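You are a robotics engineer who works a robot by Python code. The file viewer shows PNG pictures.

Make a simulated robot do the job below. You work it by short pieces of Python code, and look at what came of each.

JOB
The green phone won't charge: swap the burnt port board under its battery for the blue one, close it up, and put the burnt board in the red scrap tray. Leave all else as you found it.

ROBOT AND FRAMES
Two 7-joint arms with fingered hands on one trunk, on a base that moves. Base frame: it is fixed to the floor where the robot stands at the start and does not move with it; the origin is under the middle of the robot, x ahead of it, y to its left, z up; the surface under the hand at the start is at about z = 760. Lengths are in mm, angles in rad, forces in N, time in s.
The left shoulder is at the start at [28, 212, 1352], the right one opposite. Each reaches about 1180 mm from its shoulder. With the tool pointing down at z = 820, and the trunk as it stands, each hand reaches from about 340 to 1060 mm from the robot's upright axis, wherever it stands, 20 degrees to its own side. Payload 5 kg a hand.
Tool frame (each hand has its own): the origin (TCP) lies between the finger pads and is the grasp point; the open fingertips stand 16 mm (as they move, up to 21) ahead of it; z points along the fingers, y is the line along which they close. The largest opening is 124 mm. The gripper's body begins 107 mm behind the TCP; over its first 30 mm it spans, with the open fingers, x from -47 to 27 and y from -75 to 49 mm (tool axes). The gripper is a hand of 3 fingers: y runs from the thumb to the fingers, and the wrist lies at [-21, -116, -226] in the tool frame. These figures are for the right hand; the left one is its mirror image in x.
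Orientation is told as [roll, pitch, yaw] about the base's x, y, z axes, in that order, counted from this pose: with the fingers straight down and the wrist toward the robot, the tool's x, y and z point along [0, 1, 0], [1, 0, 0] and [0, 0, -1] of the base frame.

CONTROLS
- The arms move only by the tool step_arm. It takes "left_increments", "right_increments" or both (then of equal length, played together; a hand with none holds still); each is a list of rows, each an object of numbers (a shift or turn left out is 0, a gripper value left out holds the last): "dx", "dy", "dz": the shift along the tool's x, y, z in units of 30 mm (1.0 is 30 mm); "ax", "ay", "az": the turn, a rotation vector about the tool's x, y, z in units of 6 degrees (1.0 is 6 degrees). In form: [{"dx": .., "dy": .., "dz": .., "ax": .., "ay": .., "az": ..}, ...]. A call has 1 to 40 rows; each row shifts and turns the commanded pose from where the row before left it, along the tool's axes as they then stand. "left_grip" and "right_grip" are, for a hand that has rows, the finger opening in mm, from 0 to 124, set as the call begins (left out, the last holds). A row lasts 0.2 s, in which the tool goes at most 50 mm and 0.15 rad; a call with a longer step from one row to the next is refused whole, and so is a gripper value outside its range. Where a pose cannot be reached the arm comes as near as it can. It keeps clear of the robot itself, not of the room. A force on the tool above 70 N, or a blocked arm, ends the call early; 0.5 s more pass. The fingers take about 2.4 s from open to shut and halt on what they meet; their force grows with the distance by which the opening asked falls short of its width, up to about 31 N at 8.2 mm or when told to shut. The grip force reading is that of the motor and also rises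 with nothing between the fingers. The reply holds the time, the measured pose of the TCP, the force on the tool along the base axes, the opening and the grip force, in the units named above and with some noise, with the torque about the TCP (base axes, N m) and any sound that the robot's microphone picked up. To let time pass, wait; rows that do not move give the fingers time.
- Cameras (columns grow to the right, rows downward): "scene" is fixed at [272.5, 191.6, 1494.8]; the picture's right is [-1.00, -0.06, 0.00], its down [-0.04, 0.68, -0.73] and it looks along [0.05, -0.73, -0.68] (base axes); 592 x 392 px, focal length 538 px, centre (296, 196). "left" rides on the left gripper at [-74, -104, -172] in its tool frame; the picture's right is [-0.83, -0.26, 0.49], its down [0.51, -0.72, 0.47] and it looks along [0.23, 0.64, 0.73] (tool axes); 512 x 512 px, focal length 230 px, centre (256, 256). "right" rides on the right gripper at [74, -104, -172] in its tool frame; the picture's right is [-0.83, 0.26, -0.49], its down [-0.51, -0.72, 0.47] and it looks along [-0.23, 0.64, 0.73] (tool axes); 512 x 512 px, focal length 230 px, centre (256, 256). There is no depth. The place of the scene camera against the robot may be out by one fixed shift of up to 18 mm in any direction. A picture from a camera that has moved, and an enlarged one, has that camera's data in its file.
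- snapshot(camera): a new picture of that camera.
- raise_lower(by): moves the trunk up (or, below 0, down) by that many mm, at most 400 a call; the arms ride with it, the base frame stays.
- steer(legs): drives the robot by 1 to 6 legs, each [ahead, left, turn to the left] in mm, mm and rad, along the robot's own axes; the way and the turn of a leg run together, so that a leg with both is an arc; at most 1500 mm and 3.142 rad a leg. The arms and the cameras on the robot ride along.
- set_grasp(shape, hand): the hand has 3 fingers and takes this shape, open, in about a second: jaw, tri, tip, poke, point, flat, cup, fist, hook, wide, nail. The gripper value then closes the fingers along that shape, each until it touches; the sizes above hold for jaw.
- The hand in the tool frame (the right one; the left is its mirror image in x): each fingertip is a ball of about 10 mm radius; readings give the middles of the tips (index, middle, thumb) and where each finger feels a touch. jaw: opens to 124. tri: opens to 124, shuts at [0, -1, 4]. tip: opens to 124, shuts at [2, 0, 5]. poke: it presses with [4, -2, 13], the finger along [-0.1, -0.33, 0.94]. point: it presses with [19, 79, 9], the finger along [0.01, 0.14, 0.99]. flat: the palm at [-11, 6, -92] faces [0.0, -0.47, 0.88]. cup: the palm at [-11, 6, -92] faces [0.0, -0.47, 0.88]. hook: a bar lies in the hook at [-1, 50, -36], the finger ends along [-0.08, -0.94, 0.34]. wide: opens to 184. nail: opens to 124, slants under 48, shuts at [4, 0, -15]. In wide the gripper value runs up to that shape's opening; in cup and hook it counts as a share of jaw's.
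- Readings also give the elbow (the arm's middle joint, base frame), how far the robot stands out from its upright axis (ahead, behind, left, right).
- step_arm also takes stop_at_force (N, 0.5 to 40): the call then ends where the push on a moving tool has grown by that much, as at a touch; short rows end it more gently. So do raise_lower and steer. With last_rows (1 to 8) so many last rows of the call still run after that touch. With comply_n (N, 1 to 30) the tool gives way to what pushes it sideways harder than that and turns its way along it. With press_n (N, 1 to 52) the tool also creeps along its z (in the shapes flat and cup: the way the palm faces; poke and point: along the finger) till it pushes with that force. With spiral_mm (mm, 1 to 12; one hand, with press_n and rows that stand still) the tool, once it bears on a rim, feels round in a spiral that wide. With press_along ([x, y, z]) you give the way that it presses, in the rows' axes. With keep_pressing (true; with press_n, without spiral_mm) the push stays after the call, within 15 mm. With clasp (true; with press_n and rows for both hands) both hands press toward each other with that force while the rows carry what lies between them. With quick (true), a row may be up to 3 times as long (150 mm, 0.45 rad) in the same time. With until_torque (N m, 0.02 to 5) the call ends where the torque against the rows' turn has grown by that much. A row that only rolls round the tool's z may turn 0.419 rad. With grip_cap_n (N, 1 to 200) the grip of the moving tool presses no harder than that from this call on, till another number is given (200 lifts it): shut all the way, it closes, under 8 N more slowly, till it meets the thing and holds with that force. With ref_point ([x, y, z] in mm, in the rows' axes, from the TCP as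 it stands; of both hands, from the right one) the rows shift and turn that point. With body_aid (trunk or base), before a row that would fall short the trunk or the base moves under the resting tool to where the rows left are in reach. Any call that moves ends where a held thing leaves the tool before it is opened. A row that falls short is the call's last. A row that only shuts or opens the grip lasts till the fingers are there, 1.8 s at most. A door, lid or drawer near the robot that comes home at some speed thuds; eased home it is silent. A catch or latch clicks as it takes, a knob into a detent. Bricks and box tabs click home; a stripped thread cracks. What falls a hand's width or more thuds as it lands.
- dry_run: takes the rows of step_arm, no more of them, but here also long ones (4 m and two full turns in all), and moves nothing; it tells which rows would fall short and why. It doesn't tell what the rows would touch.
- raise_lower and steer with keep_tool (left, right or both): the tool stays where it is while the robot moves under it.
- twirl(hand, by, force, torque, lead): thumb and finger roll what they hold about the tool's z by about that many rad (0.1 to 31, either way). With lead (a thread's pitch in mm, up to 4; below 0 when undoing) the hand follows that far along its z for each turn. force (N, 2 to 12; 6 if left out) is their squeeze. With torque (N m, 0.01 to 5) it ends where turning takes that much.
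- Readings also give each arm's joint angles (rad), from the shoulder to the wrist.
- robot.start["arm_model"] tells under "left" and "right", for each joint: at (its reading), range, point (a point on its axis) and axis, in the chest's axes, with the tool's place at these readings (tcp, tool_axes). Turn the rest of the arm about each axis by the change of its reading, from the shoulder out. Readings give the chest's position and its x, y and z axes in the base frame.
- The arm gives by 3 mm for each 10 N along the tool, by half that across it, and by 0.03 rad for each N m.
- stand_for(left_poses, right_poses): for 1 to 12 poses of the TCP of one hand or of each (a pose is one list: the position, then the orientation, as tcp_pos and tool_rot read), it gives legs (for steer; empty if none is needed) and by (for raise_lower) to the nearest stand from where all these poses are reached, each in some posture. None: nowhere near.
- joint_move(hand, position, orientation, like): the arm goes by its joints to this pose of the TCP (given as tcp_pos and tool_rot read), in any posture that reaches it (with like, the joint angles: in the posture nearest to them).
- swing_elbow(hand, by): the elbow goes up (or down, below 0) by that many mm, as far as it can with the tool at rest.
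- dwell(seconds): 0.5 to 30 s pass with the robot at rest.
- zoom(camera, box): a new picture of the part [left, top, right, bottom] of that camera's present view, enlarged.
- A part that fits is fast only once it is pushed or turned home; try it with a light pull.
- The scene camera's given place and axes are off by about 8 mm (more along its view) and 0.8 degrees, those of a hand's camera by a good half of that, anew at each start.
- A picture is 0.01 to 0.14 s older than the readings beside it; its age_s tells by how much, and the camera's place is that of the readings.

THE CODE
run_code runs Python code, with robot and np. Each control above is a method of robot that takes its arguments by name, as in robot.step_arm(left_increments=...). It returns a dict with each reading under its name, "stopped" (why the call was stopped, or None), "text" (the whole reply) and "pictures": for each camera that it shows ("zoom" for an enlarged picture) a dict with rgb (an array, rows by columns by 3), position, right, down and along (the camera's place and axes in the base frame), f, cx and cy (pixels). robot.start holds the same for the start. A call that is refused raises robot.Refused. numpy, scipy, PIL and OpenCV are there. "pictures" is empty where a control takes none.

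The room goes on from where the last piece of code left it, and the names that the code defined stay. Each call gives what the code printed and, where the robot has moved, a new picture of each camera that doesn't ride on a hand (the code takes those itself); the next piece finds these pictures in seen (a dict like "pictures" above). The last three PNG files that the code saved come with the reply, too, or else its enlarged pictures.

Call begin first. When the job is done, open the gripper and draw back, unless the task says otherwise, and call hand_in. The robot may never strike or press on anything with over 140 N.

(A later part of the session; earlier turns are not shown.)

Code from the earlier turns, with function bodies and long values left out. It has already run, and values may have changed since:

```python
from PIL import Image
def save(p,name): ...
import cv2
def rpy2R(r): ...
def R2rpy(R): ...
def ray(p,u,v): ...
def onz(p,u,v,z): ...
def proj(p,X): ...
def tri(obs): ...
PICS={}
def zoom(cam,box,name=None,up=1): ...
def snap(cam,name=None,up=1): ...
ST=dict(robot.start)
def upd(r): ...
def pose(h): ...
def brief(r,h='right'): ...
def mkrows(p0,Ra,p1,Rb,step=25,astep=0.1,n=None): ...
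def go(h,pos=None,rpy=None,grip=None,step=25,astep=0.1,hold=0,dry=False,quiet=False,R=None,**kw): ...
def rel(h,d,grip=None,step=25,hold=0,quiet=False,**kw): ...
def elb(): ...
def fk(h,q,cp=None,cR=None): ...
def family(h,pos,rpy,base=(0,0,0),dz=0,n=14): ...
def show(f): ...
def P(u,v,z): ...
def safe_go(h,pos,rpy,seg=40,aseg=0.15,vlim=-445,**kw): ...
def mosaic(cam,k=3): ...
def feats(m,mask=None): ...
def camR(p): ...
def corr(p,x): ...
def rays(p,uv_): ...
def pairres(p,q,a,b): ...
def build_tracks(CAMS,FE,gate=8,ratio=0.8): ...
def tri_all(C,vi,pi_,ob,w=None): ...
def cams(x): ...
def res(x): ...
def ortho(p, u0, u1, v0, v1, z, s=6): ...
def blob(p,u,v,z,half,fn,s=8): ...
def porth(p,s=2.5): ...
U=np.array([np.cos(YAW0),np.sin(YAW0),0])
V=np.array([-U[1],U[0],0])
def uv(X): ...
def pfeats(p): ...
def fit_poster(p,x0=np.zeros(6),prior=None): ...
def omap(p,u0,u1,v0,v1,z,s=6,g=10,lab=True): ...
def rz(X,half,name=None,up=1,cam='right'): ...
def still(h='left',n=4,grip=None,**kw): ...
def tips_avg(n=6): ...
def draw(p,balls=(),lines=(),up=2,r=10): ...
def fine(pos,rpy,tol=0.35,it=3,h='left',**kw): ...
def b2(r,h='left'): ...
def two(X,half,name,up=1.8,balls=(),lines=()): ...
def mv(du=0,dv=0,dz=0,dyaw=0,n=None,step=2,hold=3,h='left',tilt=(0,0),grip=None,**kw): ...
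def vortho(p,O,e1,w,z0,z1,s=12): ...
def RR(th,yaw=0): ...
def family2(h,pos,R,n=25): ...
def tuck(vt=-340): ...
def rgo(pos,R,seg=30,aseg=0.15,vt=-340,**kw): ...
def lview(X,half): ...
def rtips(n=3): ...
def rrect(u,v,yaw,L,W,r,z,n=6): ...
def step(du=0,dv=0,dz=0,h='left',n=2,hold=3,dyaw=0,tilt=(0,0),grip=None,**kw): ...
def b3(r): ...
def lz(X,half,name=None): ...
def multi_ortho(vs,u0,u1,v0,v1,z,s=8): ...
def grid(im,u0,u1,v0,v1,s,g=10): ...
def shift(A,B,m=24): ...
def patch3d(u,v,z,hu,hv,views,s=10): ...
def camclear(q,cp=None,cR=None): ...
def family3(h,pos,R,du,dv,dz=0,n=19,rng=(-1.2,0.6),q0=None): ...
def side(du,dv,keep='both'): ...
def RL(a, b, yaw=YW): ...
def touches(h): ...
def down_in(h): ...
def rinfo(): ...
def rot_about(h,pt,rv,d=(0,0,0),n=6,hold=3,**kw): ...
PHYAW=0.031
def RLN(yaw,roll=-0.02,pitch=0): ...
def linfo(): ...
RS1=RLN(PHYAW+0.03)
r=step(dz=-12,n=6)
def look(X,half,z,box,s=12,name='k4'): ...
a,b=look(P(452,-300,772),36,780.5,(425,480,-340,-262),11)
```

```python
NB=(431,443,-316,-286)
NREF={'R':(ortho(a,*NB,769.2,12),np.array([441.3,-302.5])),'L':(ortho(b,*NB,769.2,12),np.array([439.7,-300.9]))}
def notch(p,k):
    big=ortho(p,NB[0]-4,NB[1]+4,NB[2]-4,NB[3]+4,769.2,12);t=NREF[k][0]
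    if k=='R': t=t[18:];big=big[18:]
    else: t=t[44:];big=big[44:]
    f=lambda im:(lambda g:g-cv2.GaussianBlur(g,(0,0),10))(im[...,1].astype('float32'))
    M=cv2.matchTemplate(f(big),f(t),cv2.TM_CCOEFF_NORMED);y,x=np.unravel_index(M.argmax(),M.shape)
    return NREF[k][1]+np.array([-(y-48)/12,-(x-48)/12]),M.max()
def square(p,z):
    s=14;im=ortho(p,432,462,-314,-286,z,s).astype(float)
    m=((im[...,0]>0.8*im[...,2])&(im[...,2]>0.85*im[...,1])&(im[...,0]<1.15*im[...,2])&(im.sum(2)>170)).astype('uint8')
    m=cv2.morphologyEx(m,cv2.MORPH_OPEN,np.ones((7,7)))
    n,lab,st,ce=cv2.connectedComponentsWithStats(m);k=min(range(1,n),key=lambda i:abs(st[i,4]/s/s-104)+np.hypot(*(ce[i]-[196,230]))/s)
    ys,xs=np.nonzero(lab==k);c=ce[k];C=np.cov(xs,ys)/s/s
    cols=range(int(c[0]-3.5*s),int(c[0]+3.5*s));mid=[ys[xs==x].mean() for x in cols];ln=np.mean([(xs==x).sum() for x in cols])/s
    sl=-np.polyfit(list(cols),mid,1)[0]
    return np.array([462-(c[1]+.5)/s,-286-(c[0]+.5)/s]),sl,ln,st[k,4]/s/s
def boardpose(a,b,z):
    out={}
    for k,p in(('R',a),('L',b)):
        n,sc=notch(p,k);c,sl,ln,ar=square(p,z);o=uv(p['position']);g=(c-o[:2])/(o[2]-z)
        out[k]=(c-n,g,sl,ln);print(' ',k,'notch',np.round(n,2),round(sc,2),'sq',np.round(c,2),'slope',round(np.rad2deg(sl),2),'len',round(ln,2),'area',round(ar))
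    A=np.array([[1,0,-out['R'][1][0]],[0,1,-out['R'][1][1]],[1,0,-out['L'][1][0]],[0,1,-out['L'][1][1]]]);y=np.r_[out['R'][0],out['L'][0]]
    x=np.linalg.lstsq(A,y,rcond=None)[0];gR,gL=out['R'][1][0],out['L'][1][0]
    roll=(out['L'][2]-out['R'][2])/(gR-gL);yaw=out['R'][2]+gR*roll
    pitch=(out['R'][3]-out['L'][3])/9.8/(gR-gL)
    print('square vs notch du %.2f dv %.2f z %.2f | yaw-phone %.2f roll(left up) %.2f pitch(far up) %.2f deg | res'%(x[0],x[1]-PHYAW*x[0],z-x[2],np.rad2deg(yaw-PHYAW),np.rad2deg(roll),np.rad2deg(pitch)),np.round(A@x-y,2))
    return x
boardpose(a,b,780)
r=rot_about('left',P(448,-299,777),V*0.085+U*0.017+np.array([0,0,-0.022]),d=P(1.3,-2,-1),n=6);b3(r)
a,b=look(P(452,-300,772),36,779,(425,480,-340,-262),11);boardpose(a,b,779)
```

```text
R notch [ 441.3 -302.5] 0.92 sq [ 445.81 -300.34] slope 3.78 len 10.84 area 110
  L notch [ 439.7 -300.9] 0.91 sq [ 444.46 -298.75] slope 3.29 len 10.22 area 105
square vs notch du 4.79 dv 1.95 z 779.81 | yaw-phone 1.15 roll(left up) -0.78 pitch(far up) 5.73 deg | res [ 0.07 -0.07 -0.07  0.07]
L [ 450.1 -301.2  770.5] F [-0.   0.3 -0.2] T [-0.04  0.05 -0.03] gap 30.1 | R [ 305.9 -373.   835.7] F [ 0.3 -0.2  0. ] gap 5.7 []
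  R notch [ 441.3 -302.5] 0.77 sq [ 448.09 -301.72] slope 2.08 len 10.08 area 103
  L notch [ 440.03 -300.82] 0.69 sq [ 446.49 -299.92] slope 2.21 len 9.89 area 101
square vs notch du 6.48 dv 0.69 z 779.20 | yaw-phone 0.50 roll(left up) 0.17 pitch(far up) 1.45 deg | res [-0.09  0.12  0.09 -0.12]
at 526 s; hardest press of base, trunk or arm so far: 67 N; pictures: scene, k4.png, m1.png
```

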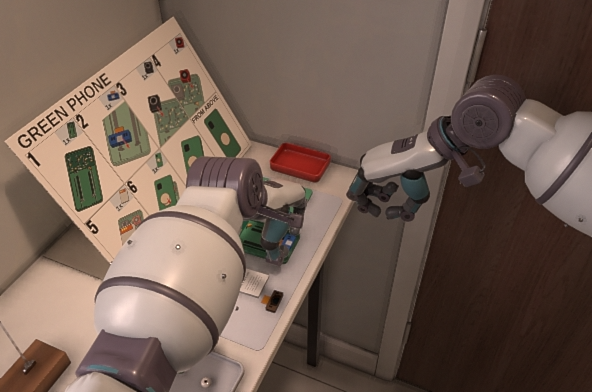

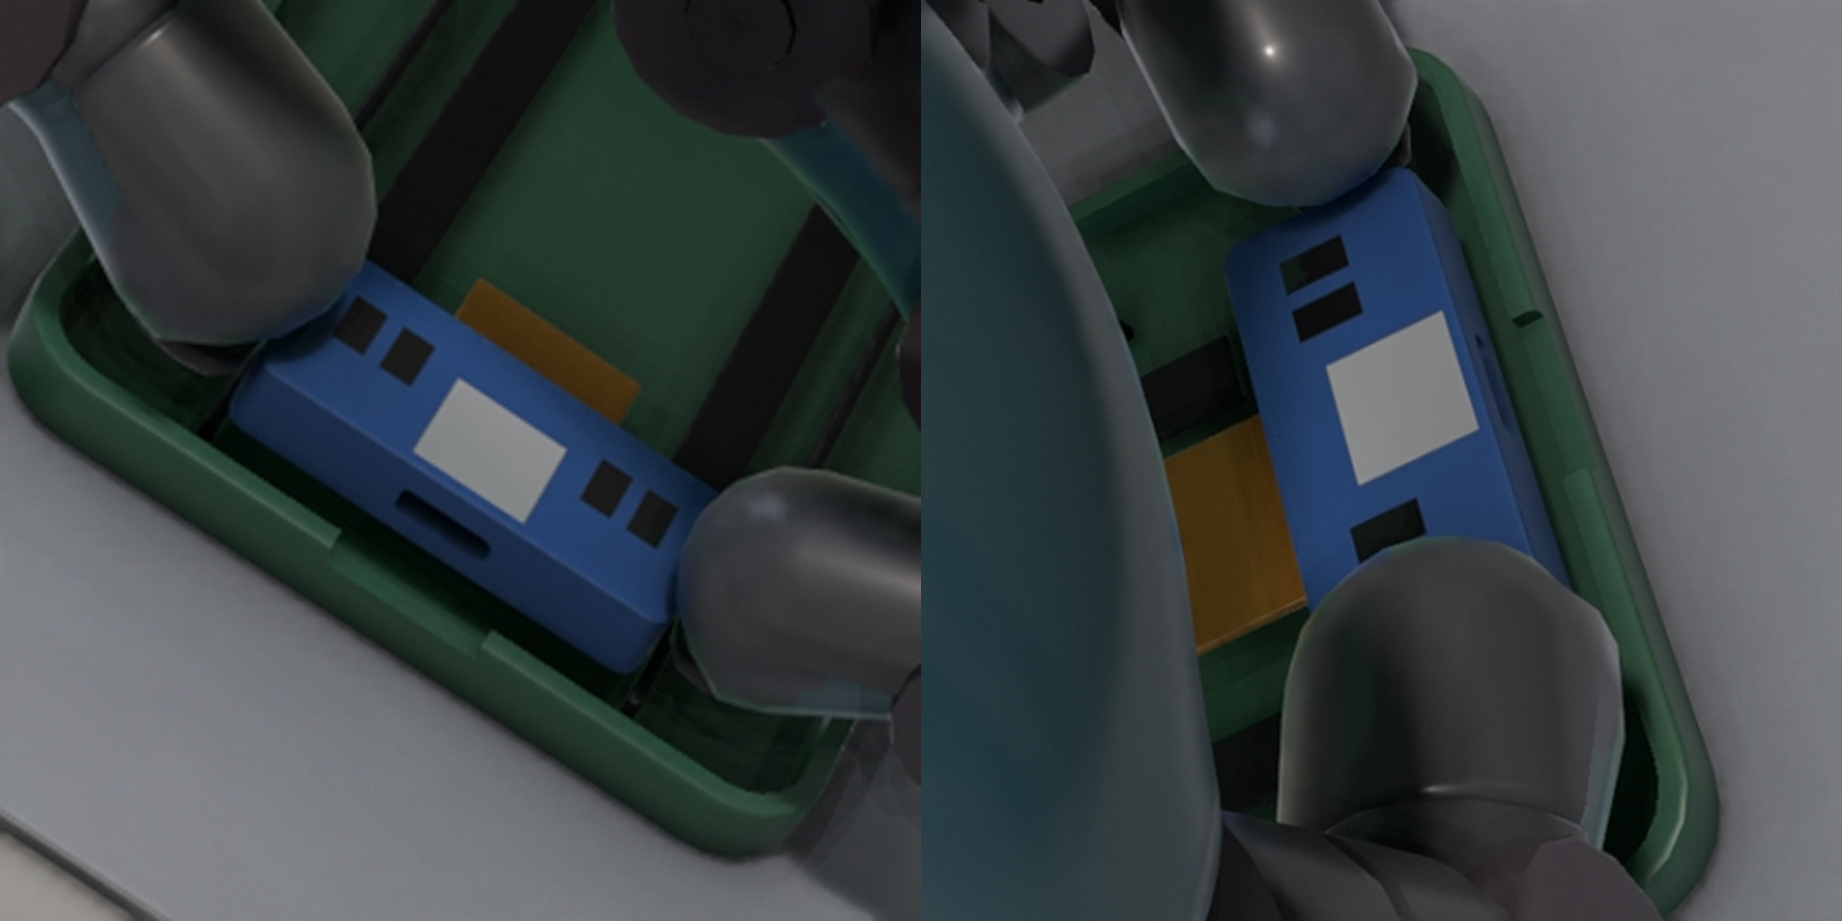

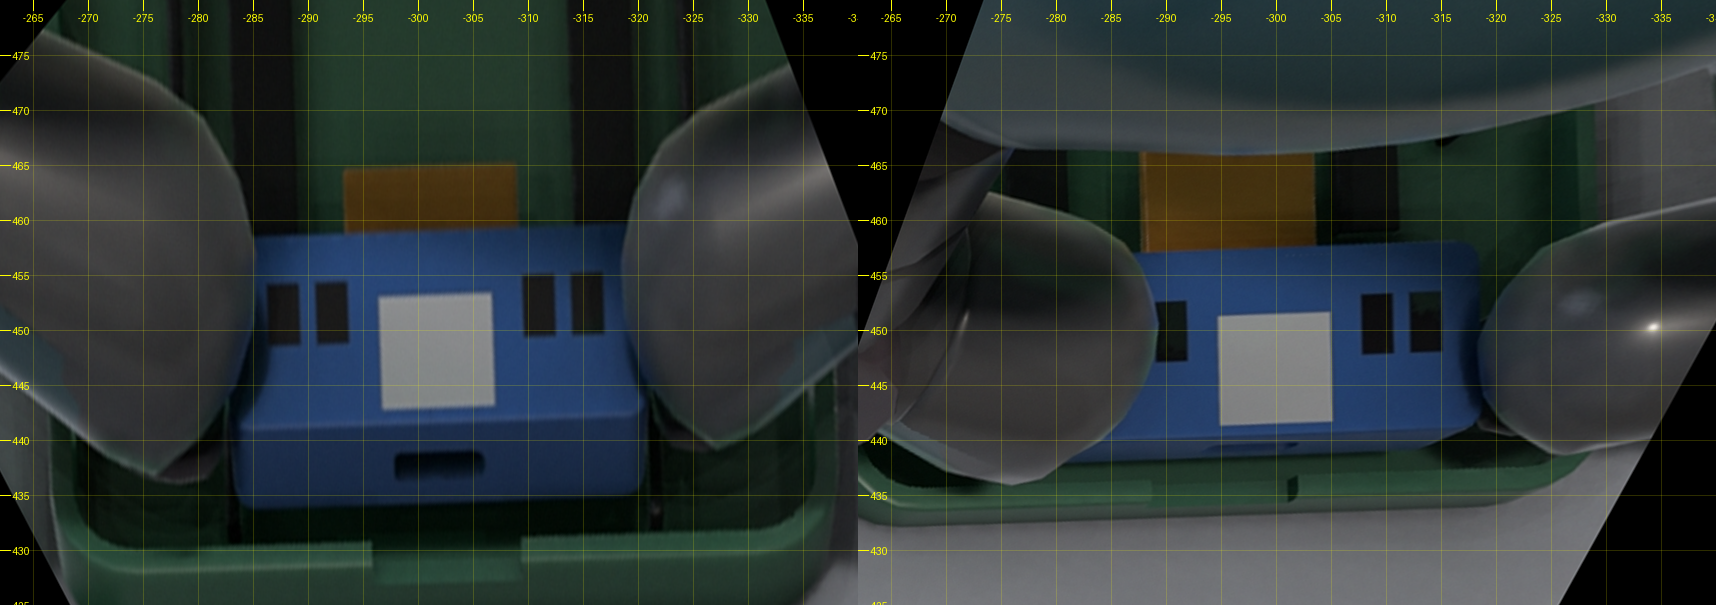

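```python
r=rot_about('left',P(449,-301,776),V*0.012+np.array([0,0,-0.007]),d=P(0.2,-0.6,-3.5),n=6,stop_at_force=2.5);b3(r);linfo()
a,b=look(P(452,-300,772),36,775.5,(425,480,-340,-262),11);x=boardpose(a,b,775.5)
```

```text
L [ 450.  -302.2  766.8] F [-0.1 -0.2  0.1] T [ 0.   -0.01  0.  ] gap 30.1 | R [ 305.9 -373.1  835.7] F [-0.2 -0.2 -0.1] gap 5.7 []
left touch [array([ 452.1, -319.5,  774. ]), None, array([ 450.6, -281.8,  771.3])]
   tips [array([ 447.5, -327.3,  782.4]), array([ 447.5, -274.6,  783.2])] gf 5.6
  R notch [ 441.22 -302.58] 0.88 sq [ 448.12 -302.76] slope 1.87 len 10.11 area 103
  L notch [ 440.45 -301.73] 0.67 sq [ 446.99 -301.73] slope 1.78 len 9.92 area 101
square vs notch du 6.60 dv -0.24 z 775.67 | yaw-phone -0.04 roll(left up) -0.12 pitch(far up) 1.54 deg | res [-0.11  0.14  0.11 -0.14]
at 528 s; hardest press of base, trunk or arm so far: 67 N; pictures: scene, k4.png, m1.png
```

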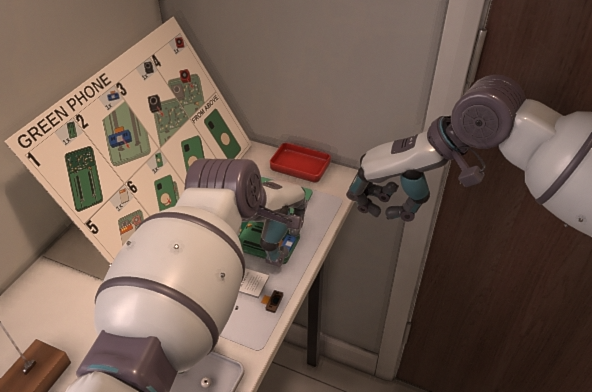

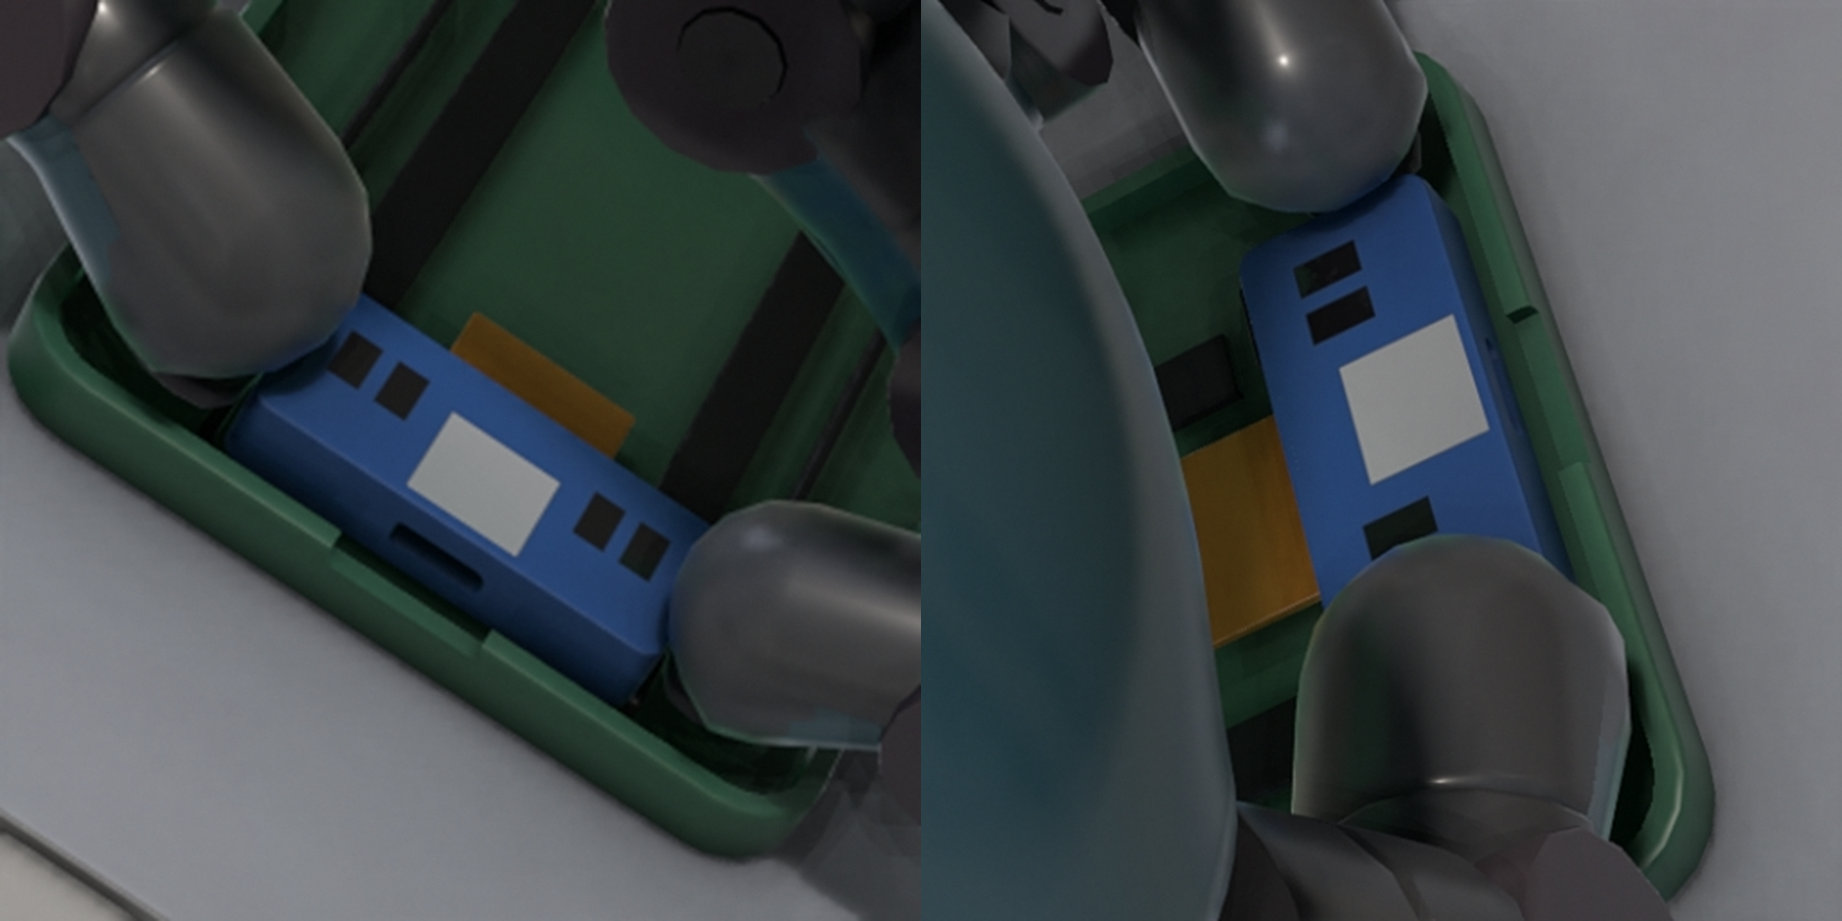

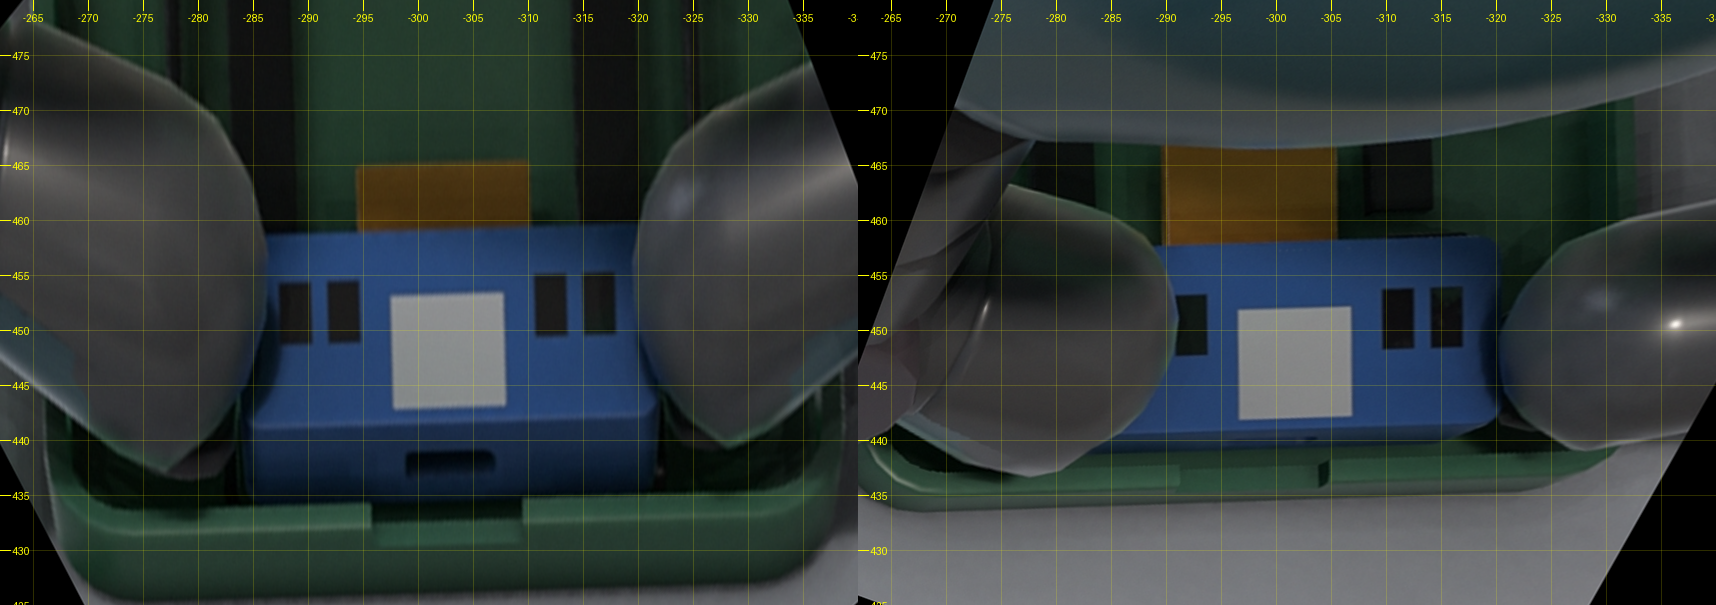

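```python
r=step(du=-0.2,dv=0.2,dz=-5.5,n=11,stop_at_force=3);b3(r);linfo()
r=upd(robot.dwell(seconds=0.5));b3(r);linfo()
a,b=look(P(452,-300,770),36,772.5,(425,480,-340,-262),11);x=boardpose(a,b,772.5)
```

```text
L [ 450.  -301.9  766.5] F [-0.8  0.4  0.4] T [-0.02 -0.02  0.03] gap 30.0 | R [ 305.9 -373.   835.8] F [-0.2 -0.2 -0.9] gap 5.7 ['stopped in row 5 (left hand): the force on the tool changed by as much as was asked; the commanded pose now li']
left touch [array([ 451.8, -320. ,  772.9]), None, array([ 451.6, -281.4,  772.2])]
   tips [array([ 447.3, -327.2,  781.1]), array([ 447.8, -275.2,  782.4])] gf 6.3
L [ 450.  -302.   766.5] F [-0.4  0.8  0.3] T [-0.01 -0.    0.  ] gap 30.0 | R [ 305.9 -373.   835.8] F [-0.1  0.1  0.1] gap 5.7 []
left touch [array([ 452.1, -319.7,  772.2]), None, array([ 451.9, -281.9,  771.9])]
   tips [array([ 447.4, -327.3,  781.2]), array([ 447.8, -275.2,  782.4])] gf 6.0
  R notch [ 441.55 -303.08] 0.88 sq [ 450.84 -302.9 ] slope -0.39 len 10.38 area 107
  L notch [ 440.7 -302.4] 0.66 sq [ 447.76 -303.6 ] slope 0.66 len 10.12 area 104
square vs notch du 6.24 dv 0.09 z 775.22 | yaw-phone -0.64 roll(left up) 1.41 pitch(far up) 2.06 deg | res [-0.1   0.12  0.1  -0.12]
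at 530 s; hardest press of base, trunk or arm so far: 67 N; pictures: scene, k4.png, m1.png
```

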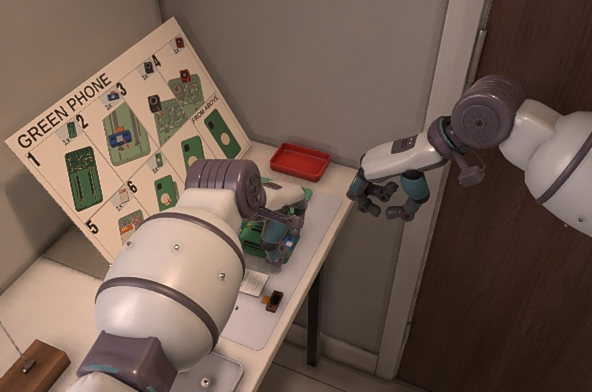

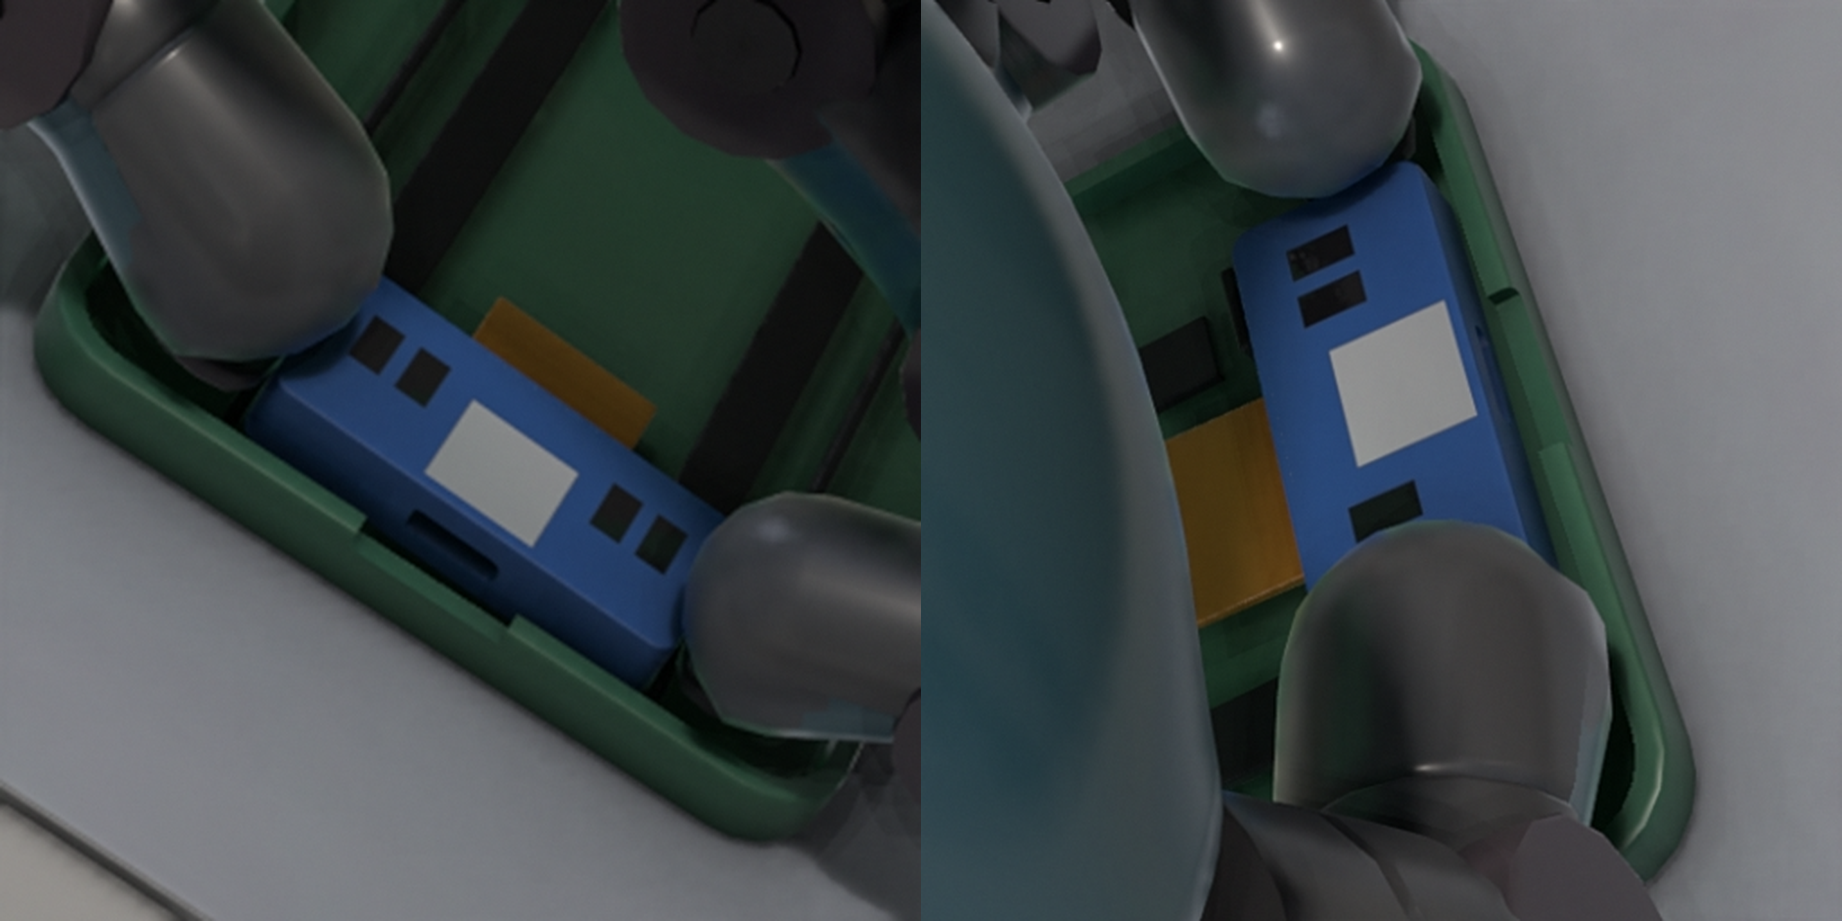

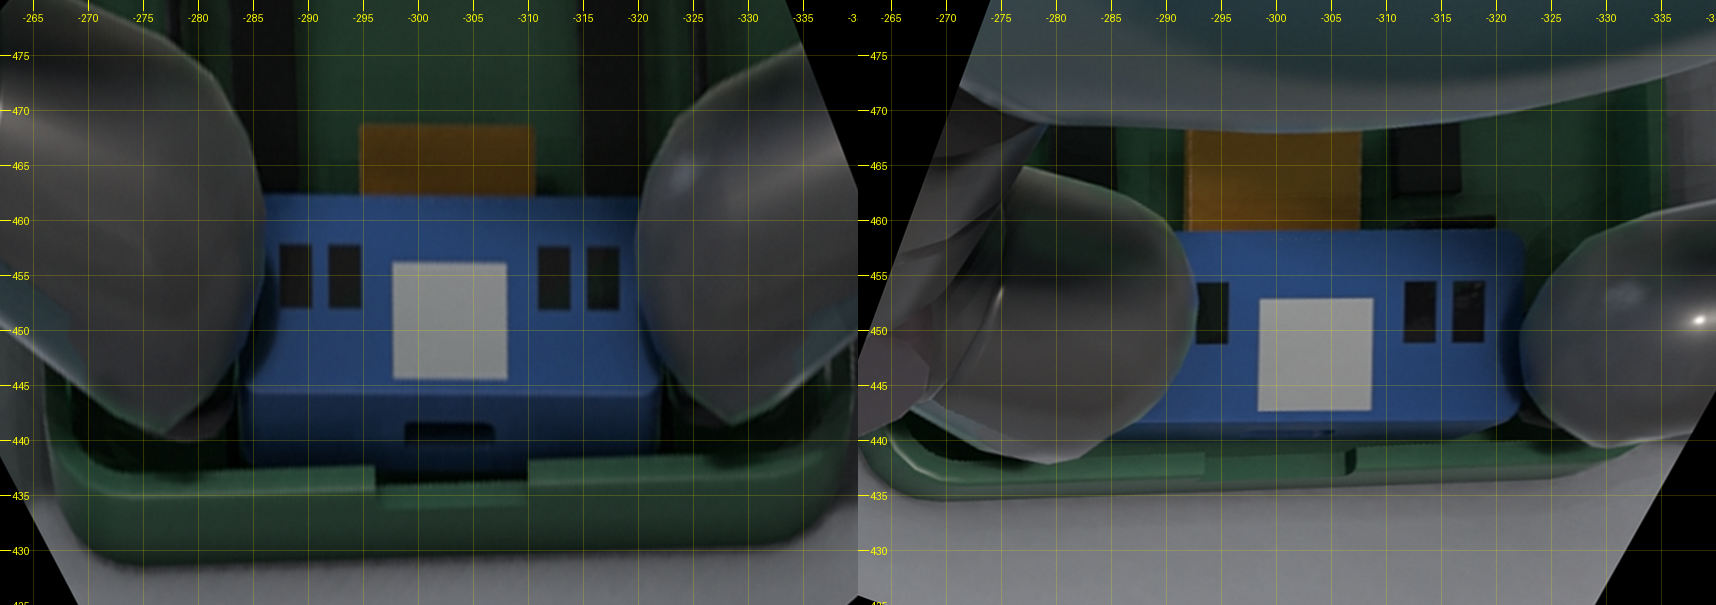

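```python
import inspect
a,b=look(P(452,-300,770),36,772.5,(425,480,-340,-262),11)
linfo()
```

```text
left touch [array([ 452.1, -319.7,  772.2]), None, array([ 451.9, -281.9,  771.9])]
   tips [array([ 447.4, -327.3,  781.2]), array([ 447.8, -275.2,  782.4])] gf 6.0
at 530 s; hardest press of base, trunk or arm so far: 67 N; pictures: k4.png, m1.png
```

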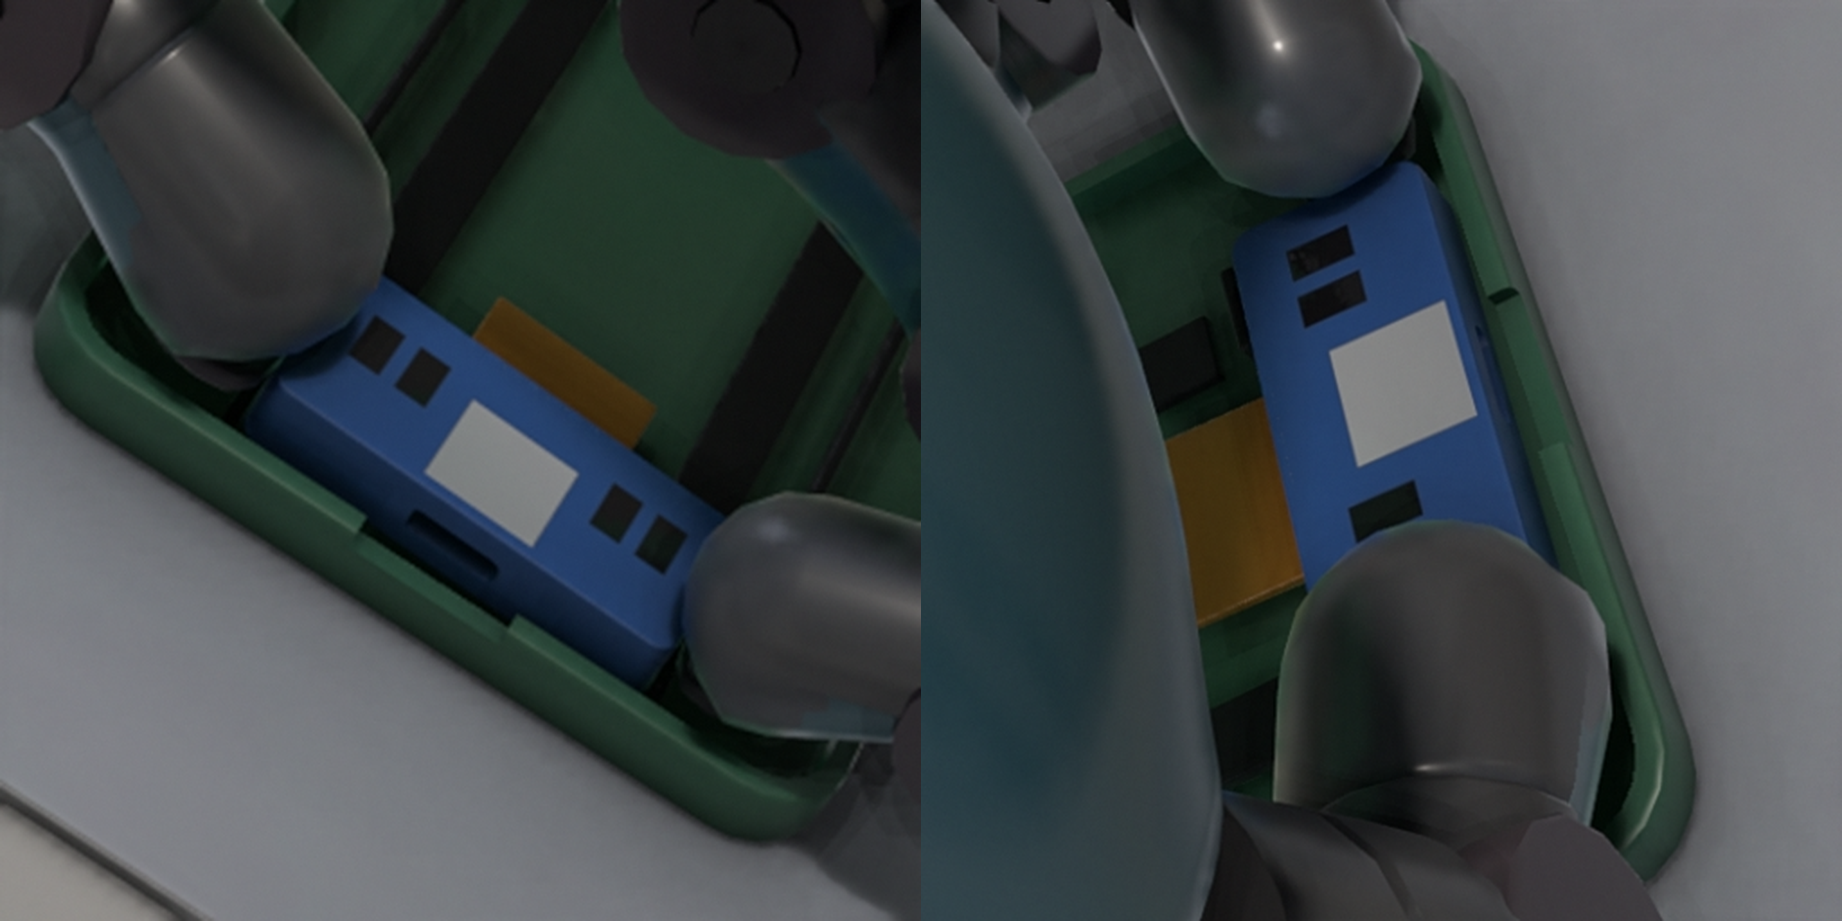

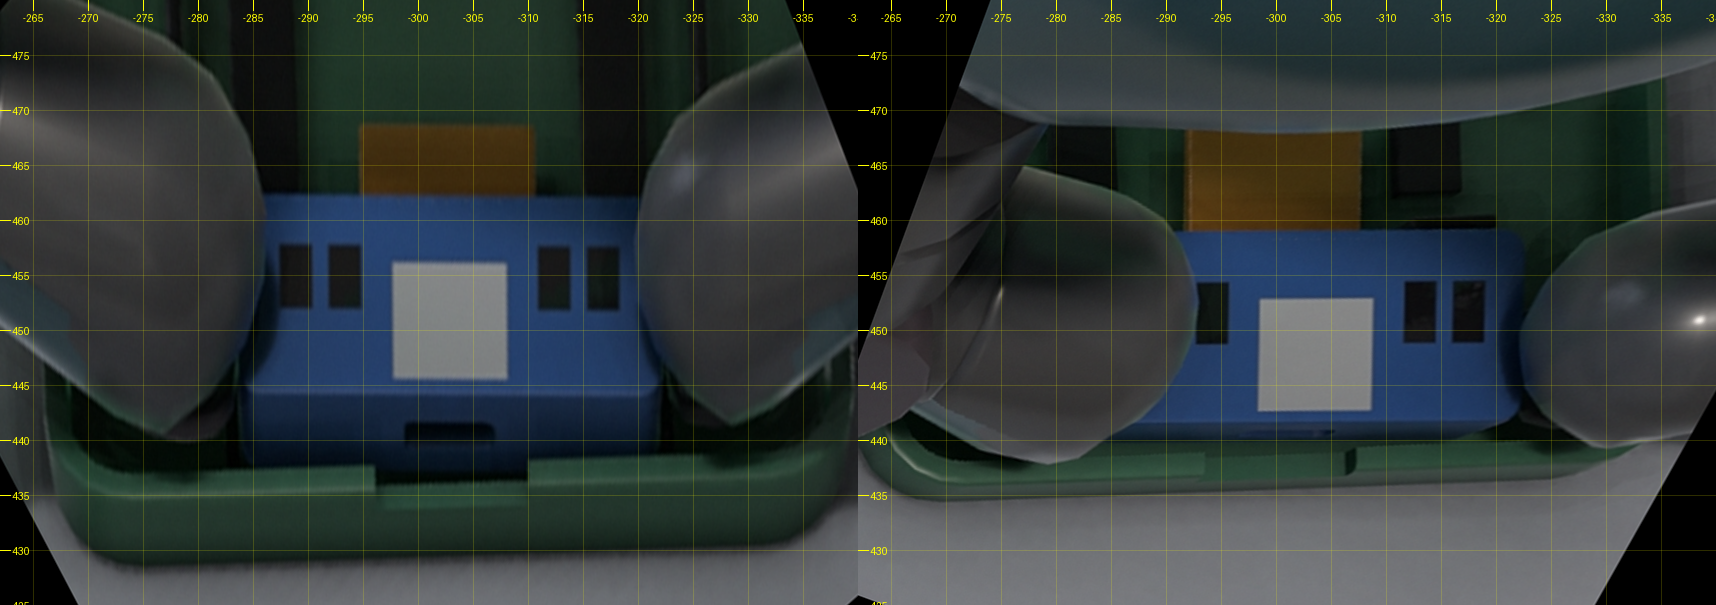

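```python
boardpose(a,b,772.5)
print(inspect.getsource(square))
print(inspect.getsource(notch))
print([k for k in PICS.keys()])
```

```text
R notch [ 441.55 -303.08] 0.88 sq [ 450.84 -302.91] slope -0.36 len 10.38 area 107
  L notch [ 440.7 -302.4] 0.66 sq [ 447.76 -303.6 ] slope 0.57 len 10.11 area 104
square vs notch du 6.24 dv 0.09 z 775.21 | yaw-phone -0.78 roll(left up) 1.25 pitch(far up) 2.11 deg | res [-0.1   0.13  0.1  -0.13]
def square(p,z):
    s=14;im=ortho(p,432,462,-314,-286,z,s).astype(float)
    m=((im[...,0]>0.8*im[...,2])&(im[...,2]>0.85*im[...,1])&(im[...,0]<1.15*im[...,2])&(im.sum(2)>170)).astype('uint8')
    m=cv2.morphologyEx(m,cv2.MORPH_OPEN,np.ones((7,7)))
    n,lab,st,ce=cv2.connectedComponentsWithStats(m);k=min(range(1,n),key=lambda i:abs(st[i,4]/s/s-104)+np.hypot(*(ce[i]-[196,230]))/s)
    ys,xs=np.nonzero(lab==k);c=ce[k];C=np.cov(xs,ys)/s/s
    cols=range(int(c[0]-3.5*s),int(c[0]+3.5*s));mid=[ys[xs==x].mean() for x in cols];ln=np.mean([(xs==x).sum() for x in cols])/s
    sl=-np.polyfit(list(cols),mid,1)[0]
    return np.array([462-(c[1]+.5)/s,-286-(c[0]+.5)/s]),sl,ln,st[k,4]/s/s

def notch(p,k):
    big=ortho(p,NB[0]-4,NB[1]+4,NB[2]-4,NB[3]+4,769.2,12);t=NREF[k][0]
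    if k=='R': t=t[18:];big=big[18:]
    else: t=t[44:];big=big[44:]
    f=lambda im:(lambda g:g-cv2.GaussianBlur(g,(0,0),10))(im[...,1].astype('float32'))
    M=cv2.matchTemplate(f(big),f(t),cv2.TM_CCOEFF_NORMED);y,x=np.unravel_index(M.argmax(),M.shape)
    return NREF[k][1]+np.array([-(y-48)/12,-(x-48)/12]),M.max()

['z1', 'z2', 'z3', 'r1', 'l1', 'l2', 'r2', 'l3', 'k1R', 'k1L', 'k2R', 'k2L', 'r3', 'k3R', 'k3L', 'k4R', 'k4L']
at 530 s; hardest press of base, trunk or arm so far: 67 N; pictures: none, as the robot has not moved
```

```python
c=P(449.5,-301,771)
r=rot_about('left',c,np.array([0,0,0.014])-U*0.015,d=(0,0,0),n=3,hold=3);b3(r)
r=still('left',8,press_n=3,press_along=down_in('left'));b3(r)
a,b=look(P(452,-300,770),36,772.5,(425,480,-340,-262),11);boardpose(a,b,772.5);linfo()
```

```text
L [ 449.7 -303.4  766.1] F [-0.1 -0.2  0.6] T [-0.04 -0.01  0.01] gap 30.0 | R [ 305.8 -373.   835.8] F [-0.1  0.   0.2] gap 5.7 []
L [ 449.6 -303.4  765.9] F [ 0.  -0.   2.7] T [0.04 0.   0.04] gap 30.4 | R [ 305.8 -372.9  835.8] F [ 0. -0.  0.] gap 5.7 []
  R notch [ 441.55 -303.5 ] 0.85 sq [ 450.24 -303.29] slope -0.51 len 11.02 area 113
  L notch [ 440.7  -303.07] 0.67 sq [ 447.6  -303.89] slope 0.43 len 10.25 area 105
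square vs notch du 6.28 dv 0.13 z 774.62 | yaw-phone -0.91 roll(left up) 1.28 pitch(far up) 6.06 deg | res [-0.11  0.13  0.11 -0.13]
left touch [array([ 452.4, -321.1,  772.1]), None, array([ 451.5, -282.8,  771.8])]
   tips [array([ 447.2, -328.5,  780.9]), array([ 447.2, -276.5,  781.4])] gf 6.0
at 533 s; hardest press of base, trunk or arm so far: 67 N; pictures: scene, k4.png, m1.png
```

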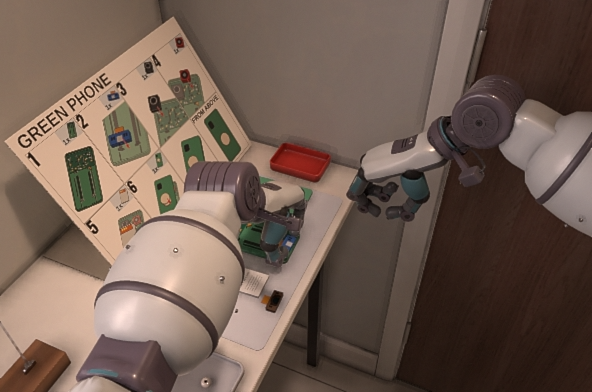

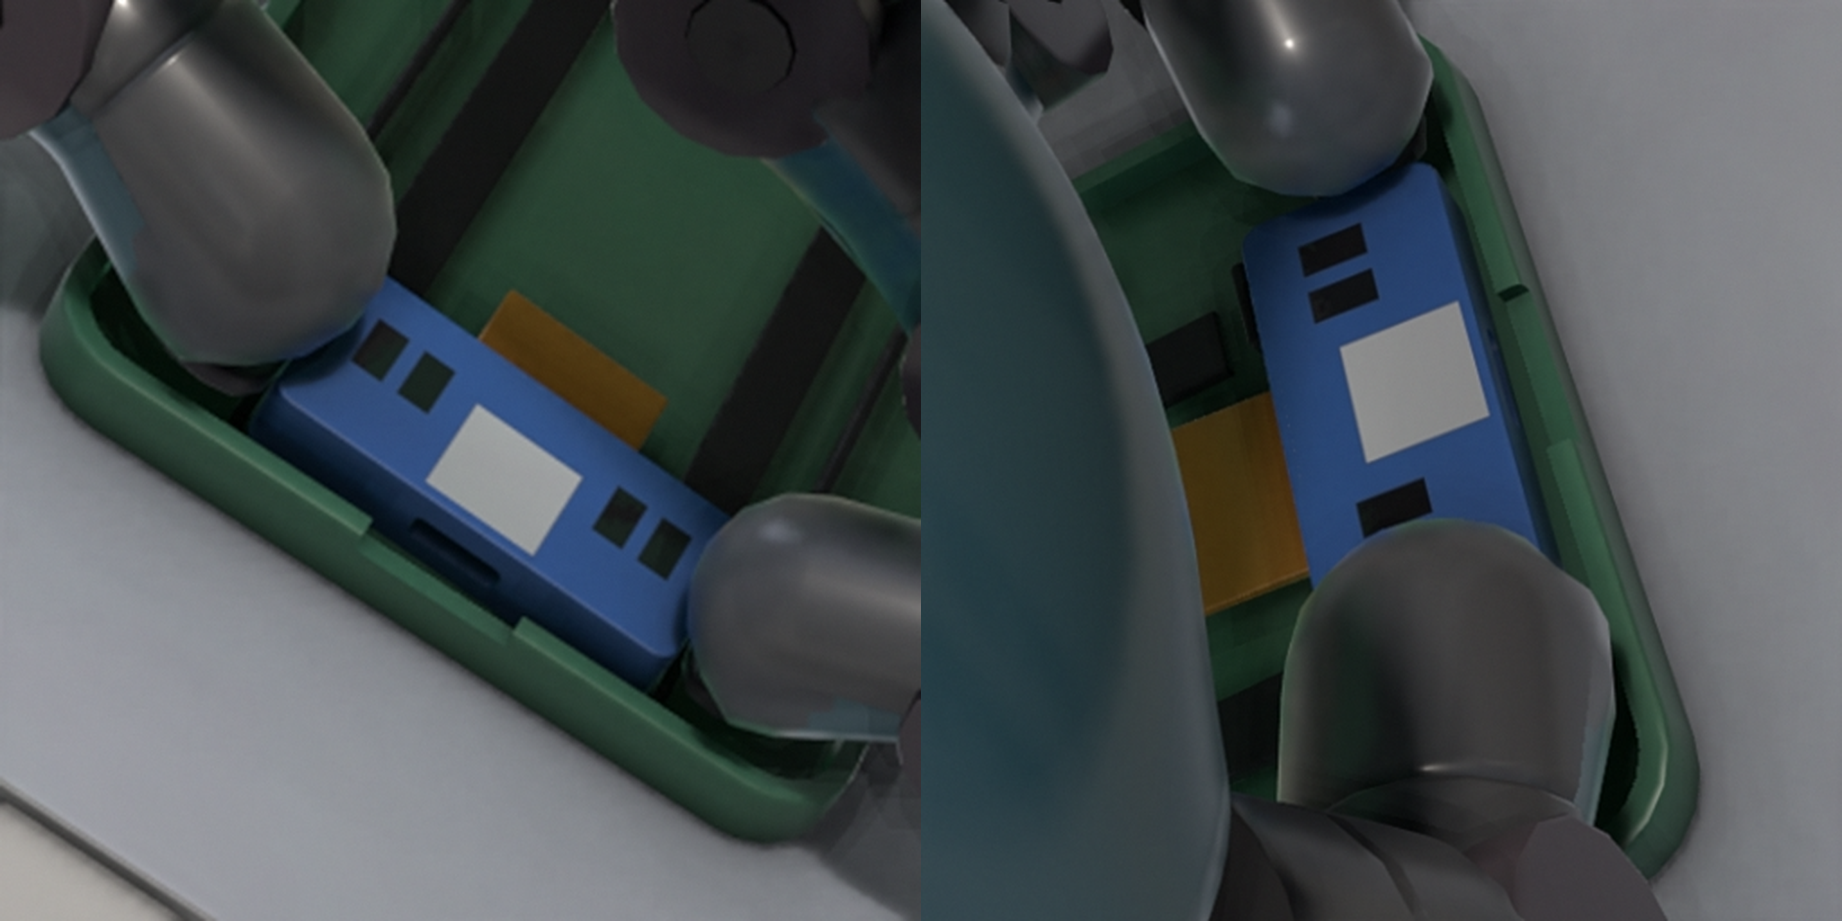

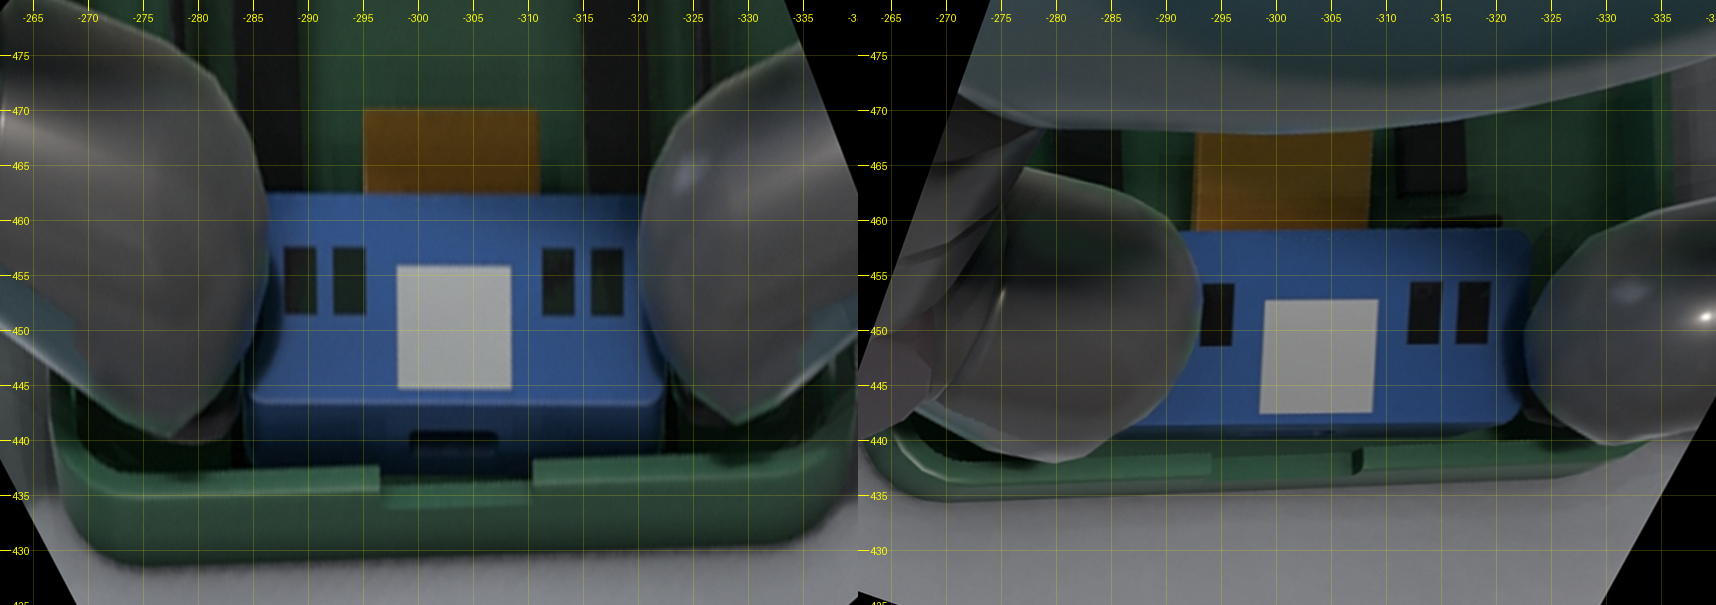

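```python
r=step(dz=0.4,n=1,hold=2);b3(r)
r=step(du=-1.5,dyaw=0.015,n=3,hold=3);b3(r)
a,b=look(P(452,-300,770),36,772.5,(425,480,-340,-262),11);boardpose(a,b,772.5);linfo()
```

```text
L [ 449.7 -303.4  766. ] F [-0.2  0.1  2.9] T [-0.02  0.02  0.01] gap 30.4 | R [ 305.8 -373.   835.8] F [0.  0.  0.1] gap 5.7 []
L [ 448.2 -302.4  764.2] F [ 0.3 -0.5  0.4] T [ 0.01  0.03 -0.04] gap 30.3 | R [ 306.  -373.1  835.8] F [-0.3 -0.1 -0. ] gap 5.7 ['heard: snap']
  R notch [ 440.72 -302.83] 0.88 sq [ 448.47 -302.54] slope 0.86 len 9.86 area 101
  L notch [ 439.78 -303.4 ] 0.73 sq [ 446.41 -303.74] slope 1.19 len 9.96 area 103
square vs notch du 6.23 dv 0.18 z 773.84 | yaw-phone -0.42 roll(left up) 0.46 pitch(far up) -0.84 deg | res [-0.08  0.1   0.08 -0.1 ]
left touch [array([ 450.3, -319.7,  771.4]), None, array([ 448.2, -281.6,  769.6])]
   tips [array([ 447.4, -327.7,  778.6]), array([ 445.3, -275.5,  779.7])] gf 6.0
at 535 s; hardest press of base, trunk or arm so far: 67 N; pictures: scene, k4.png, m1.png
```

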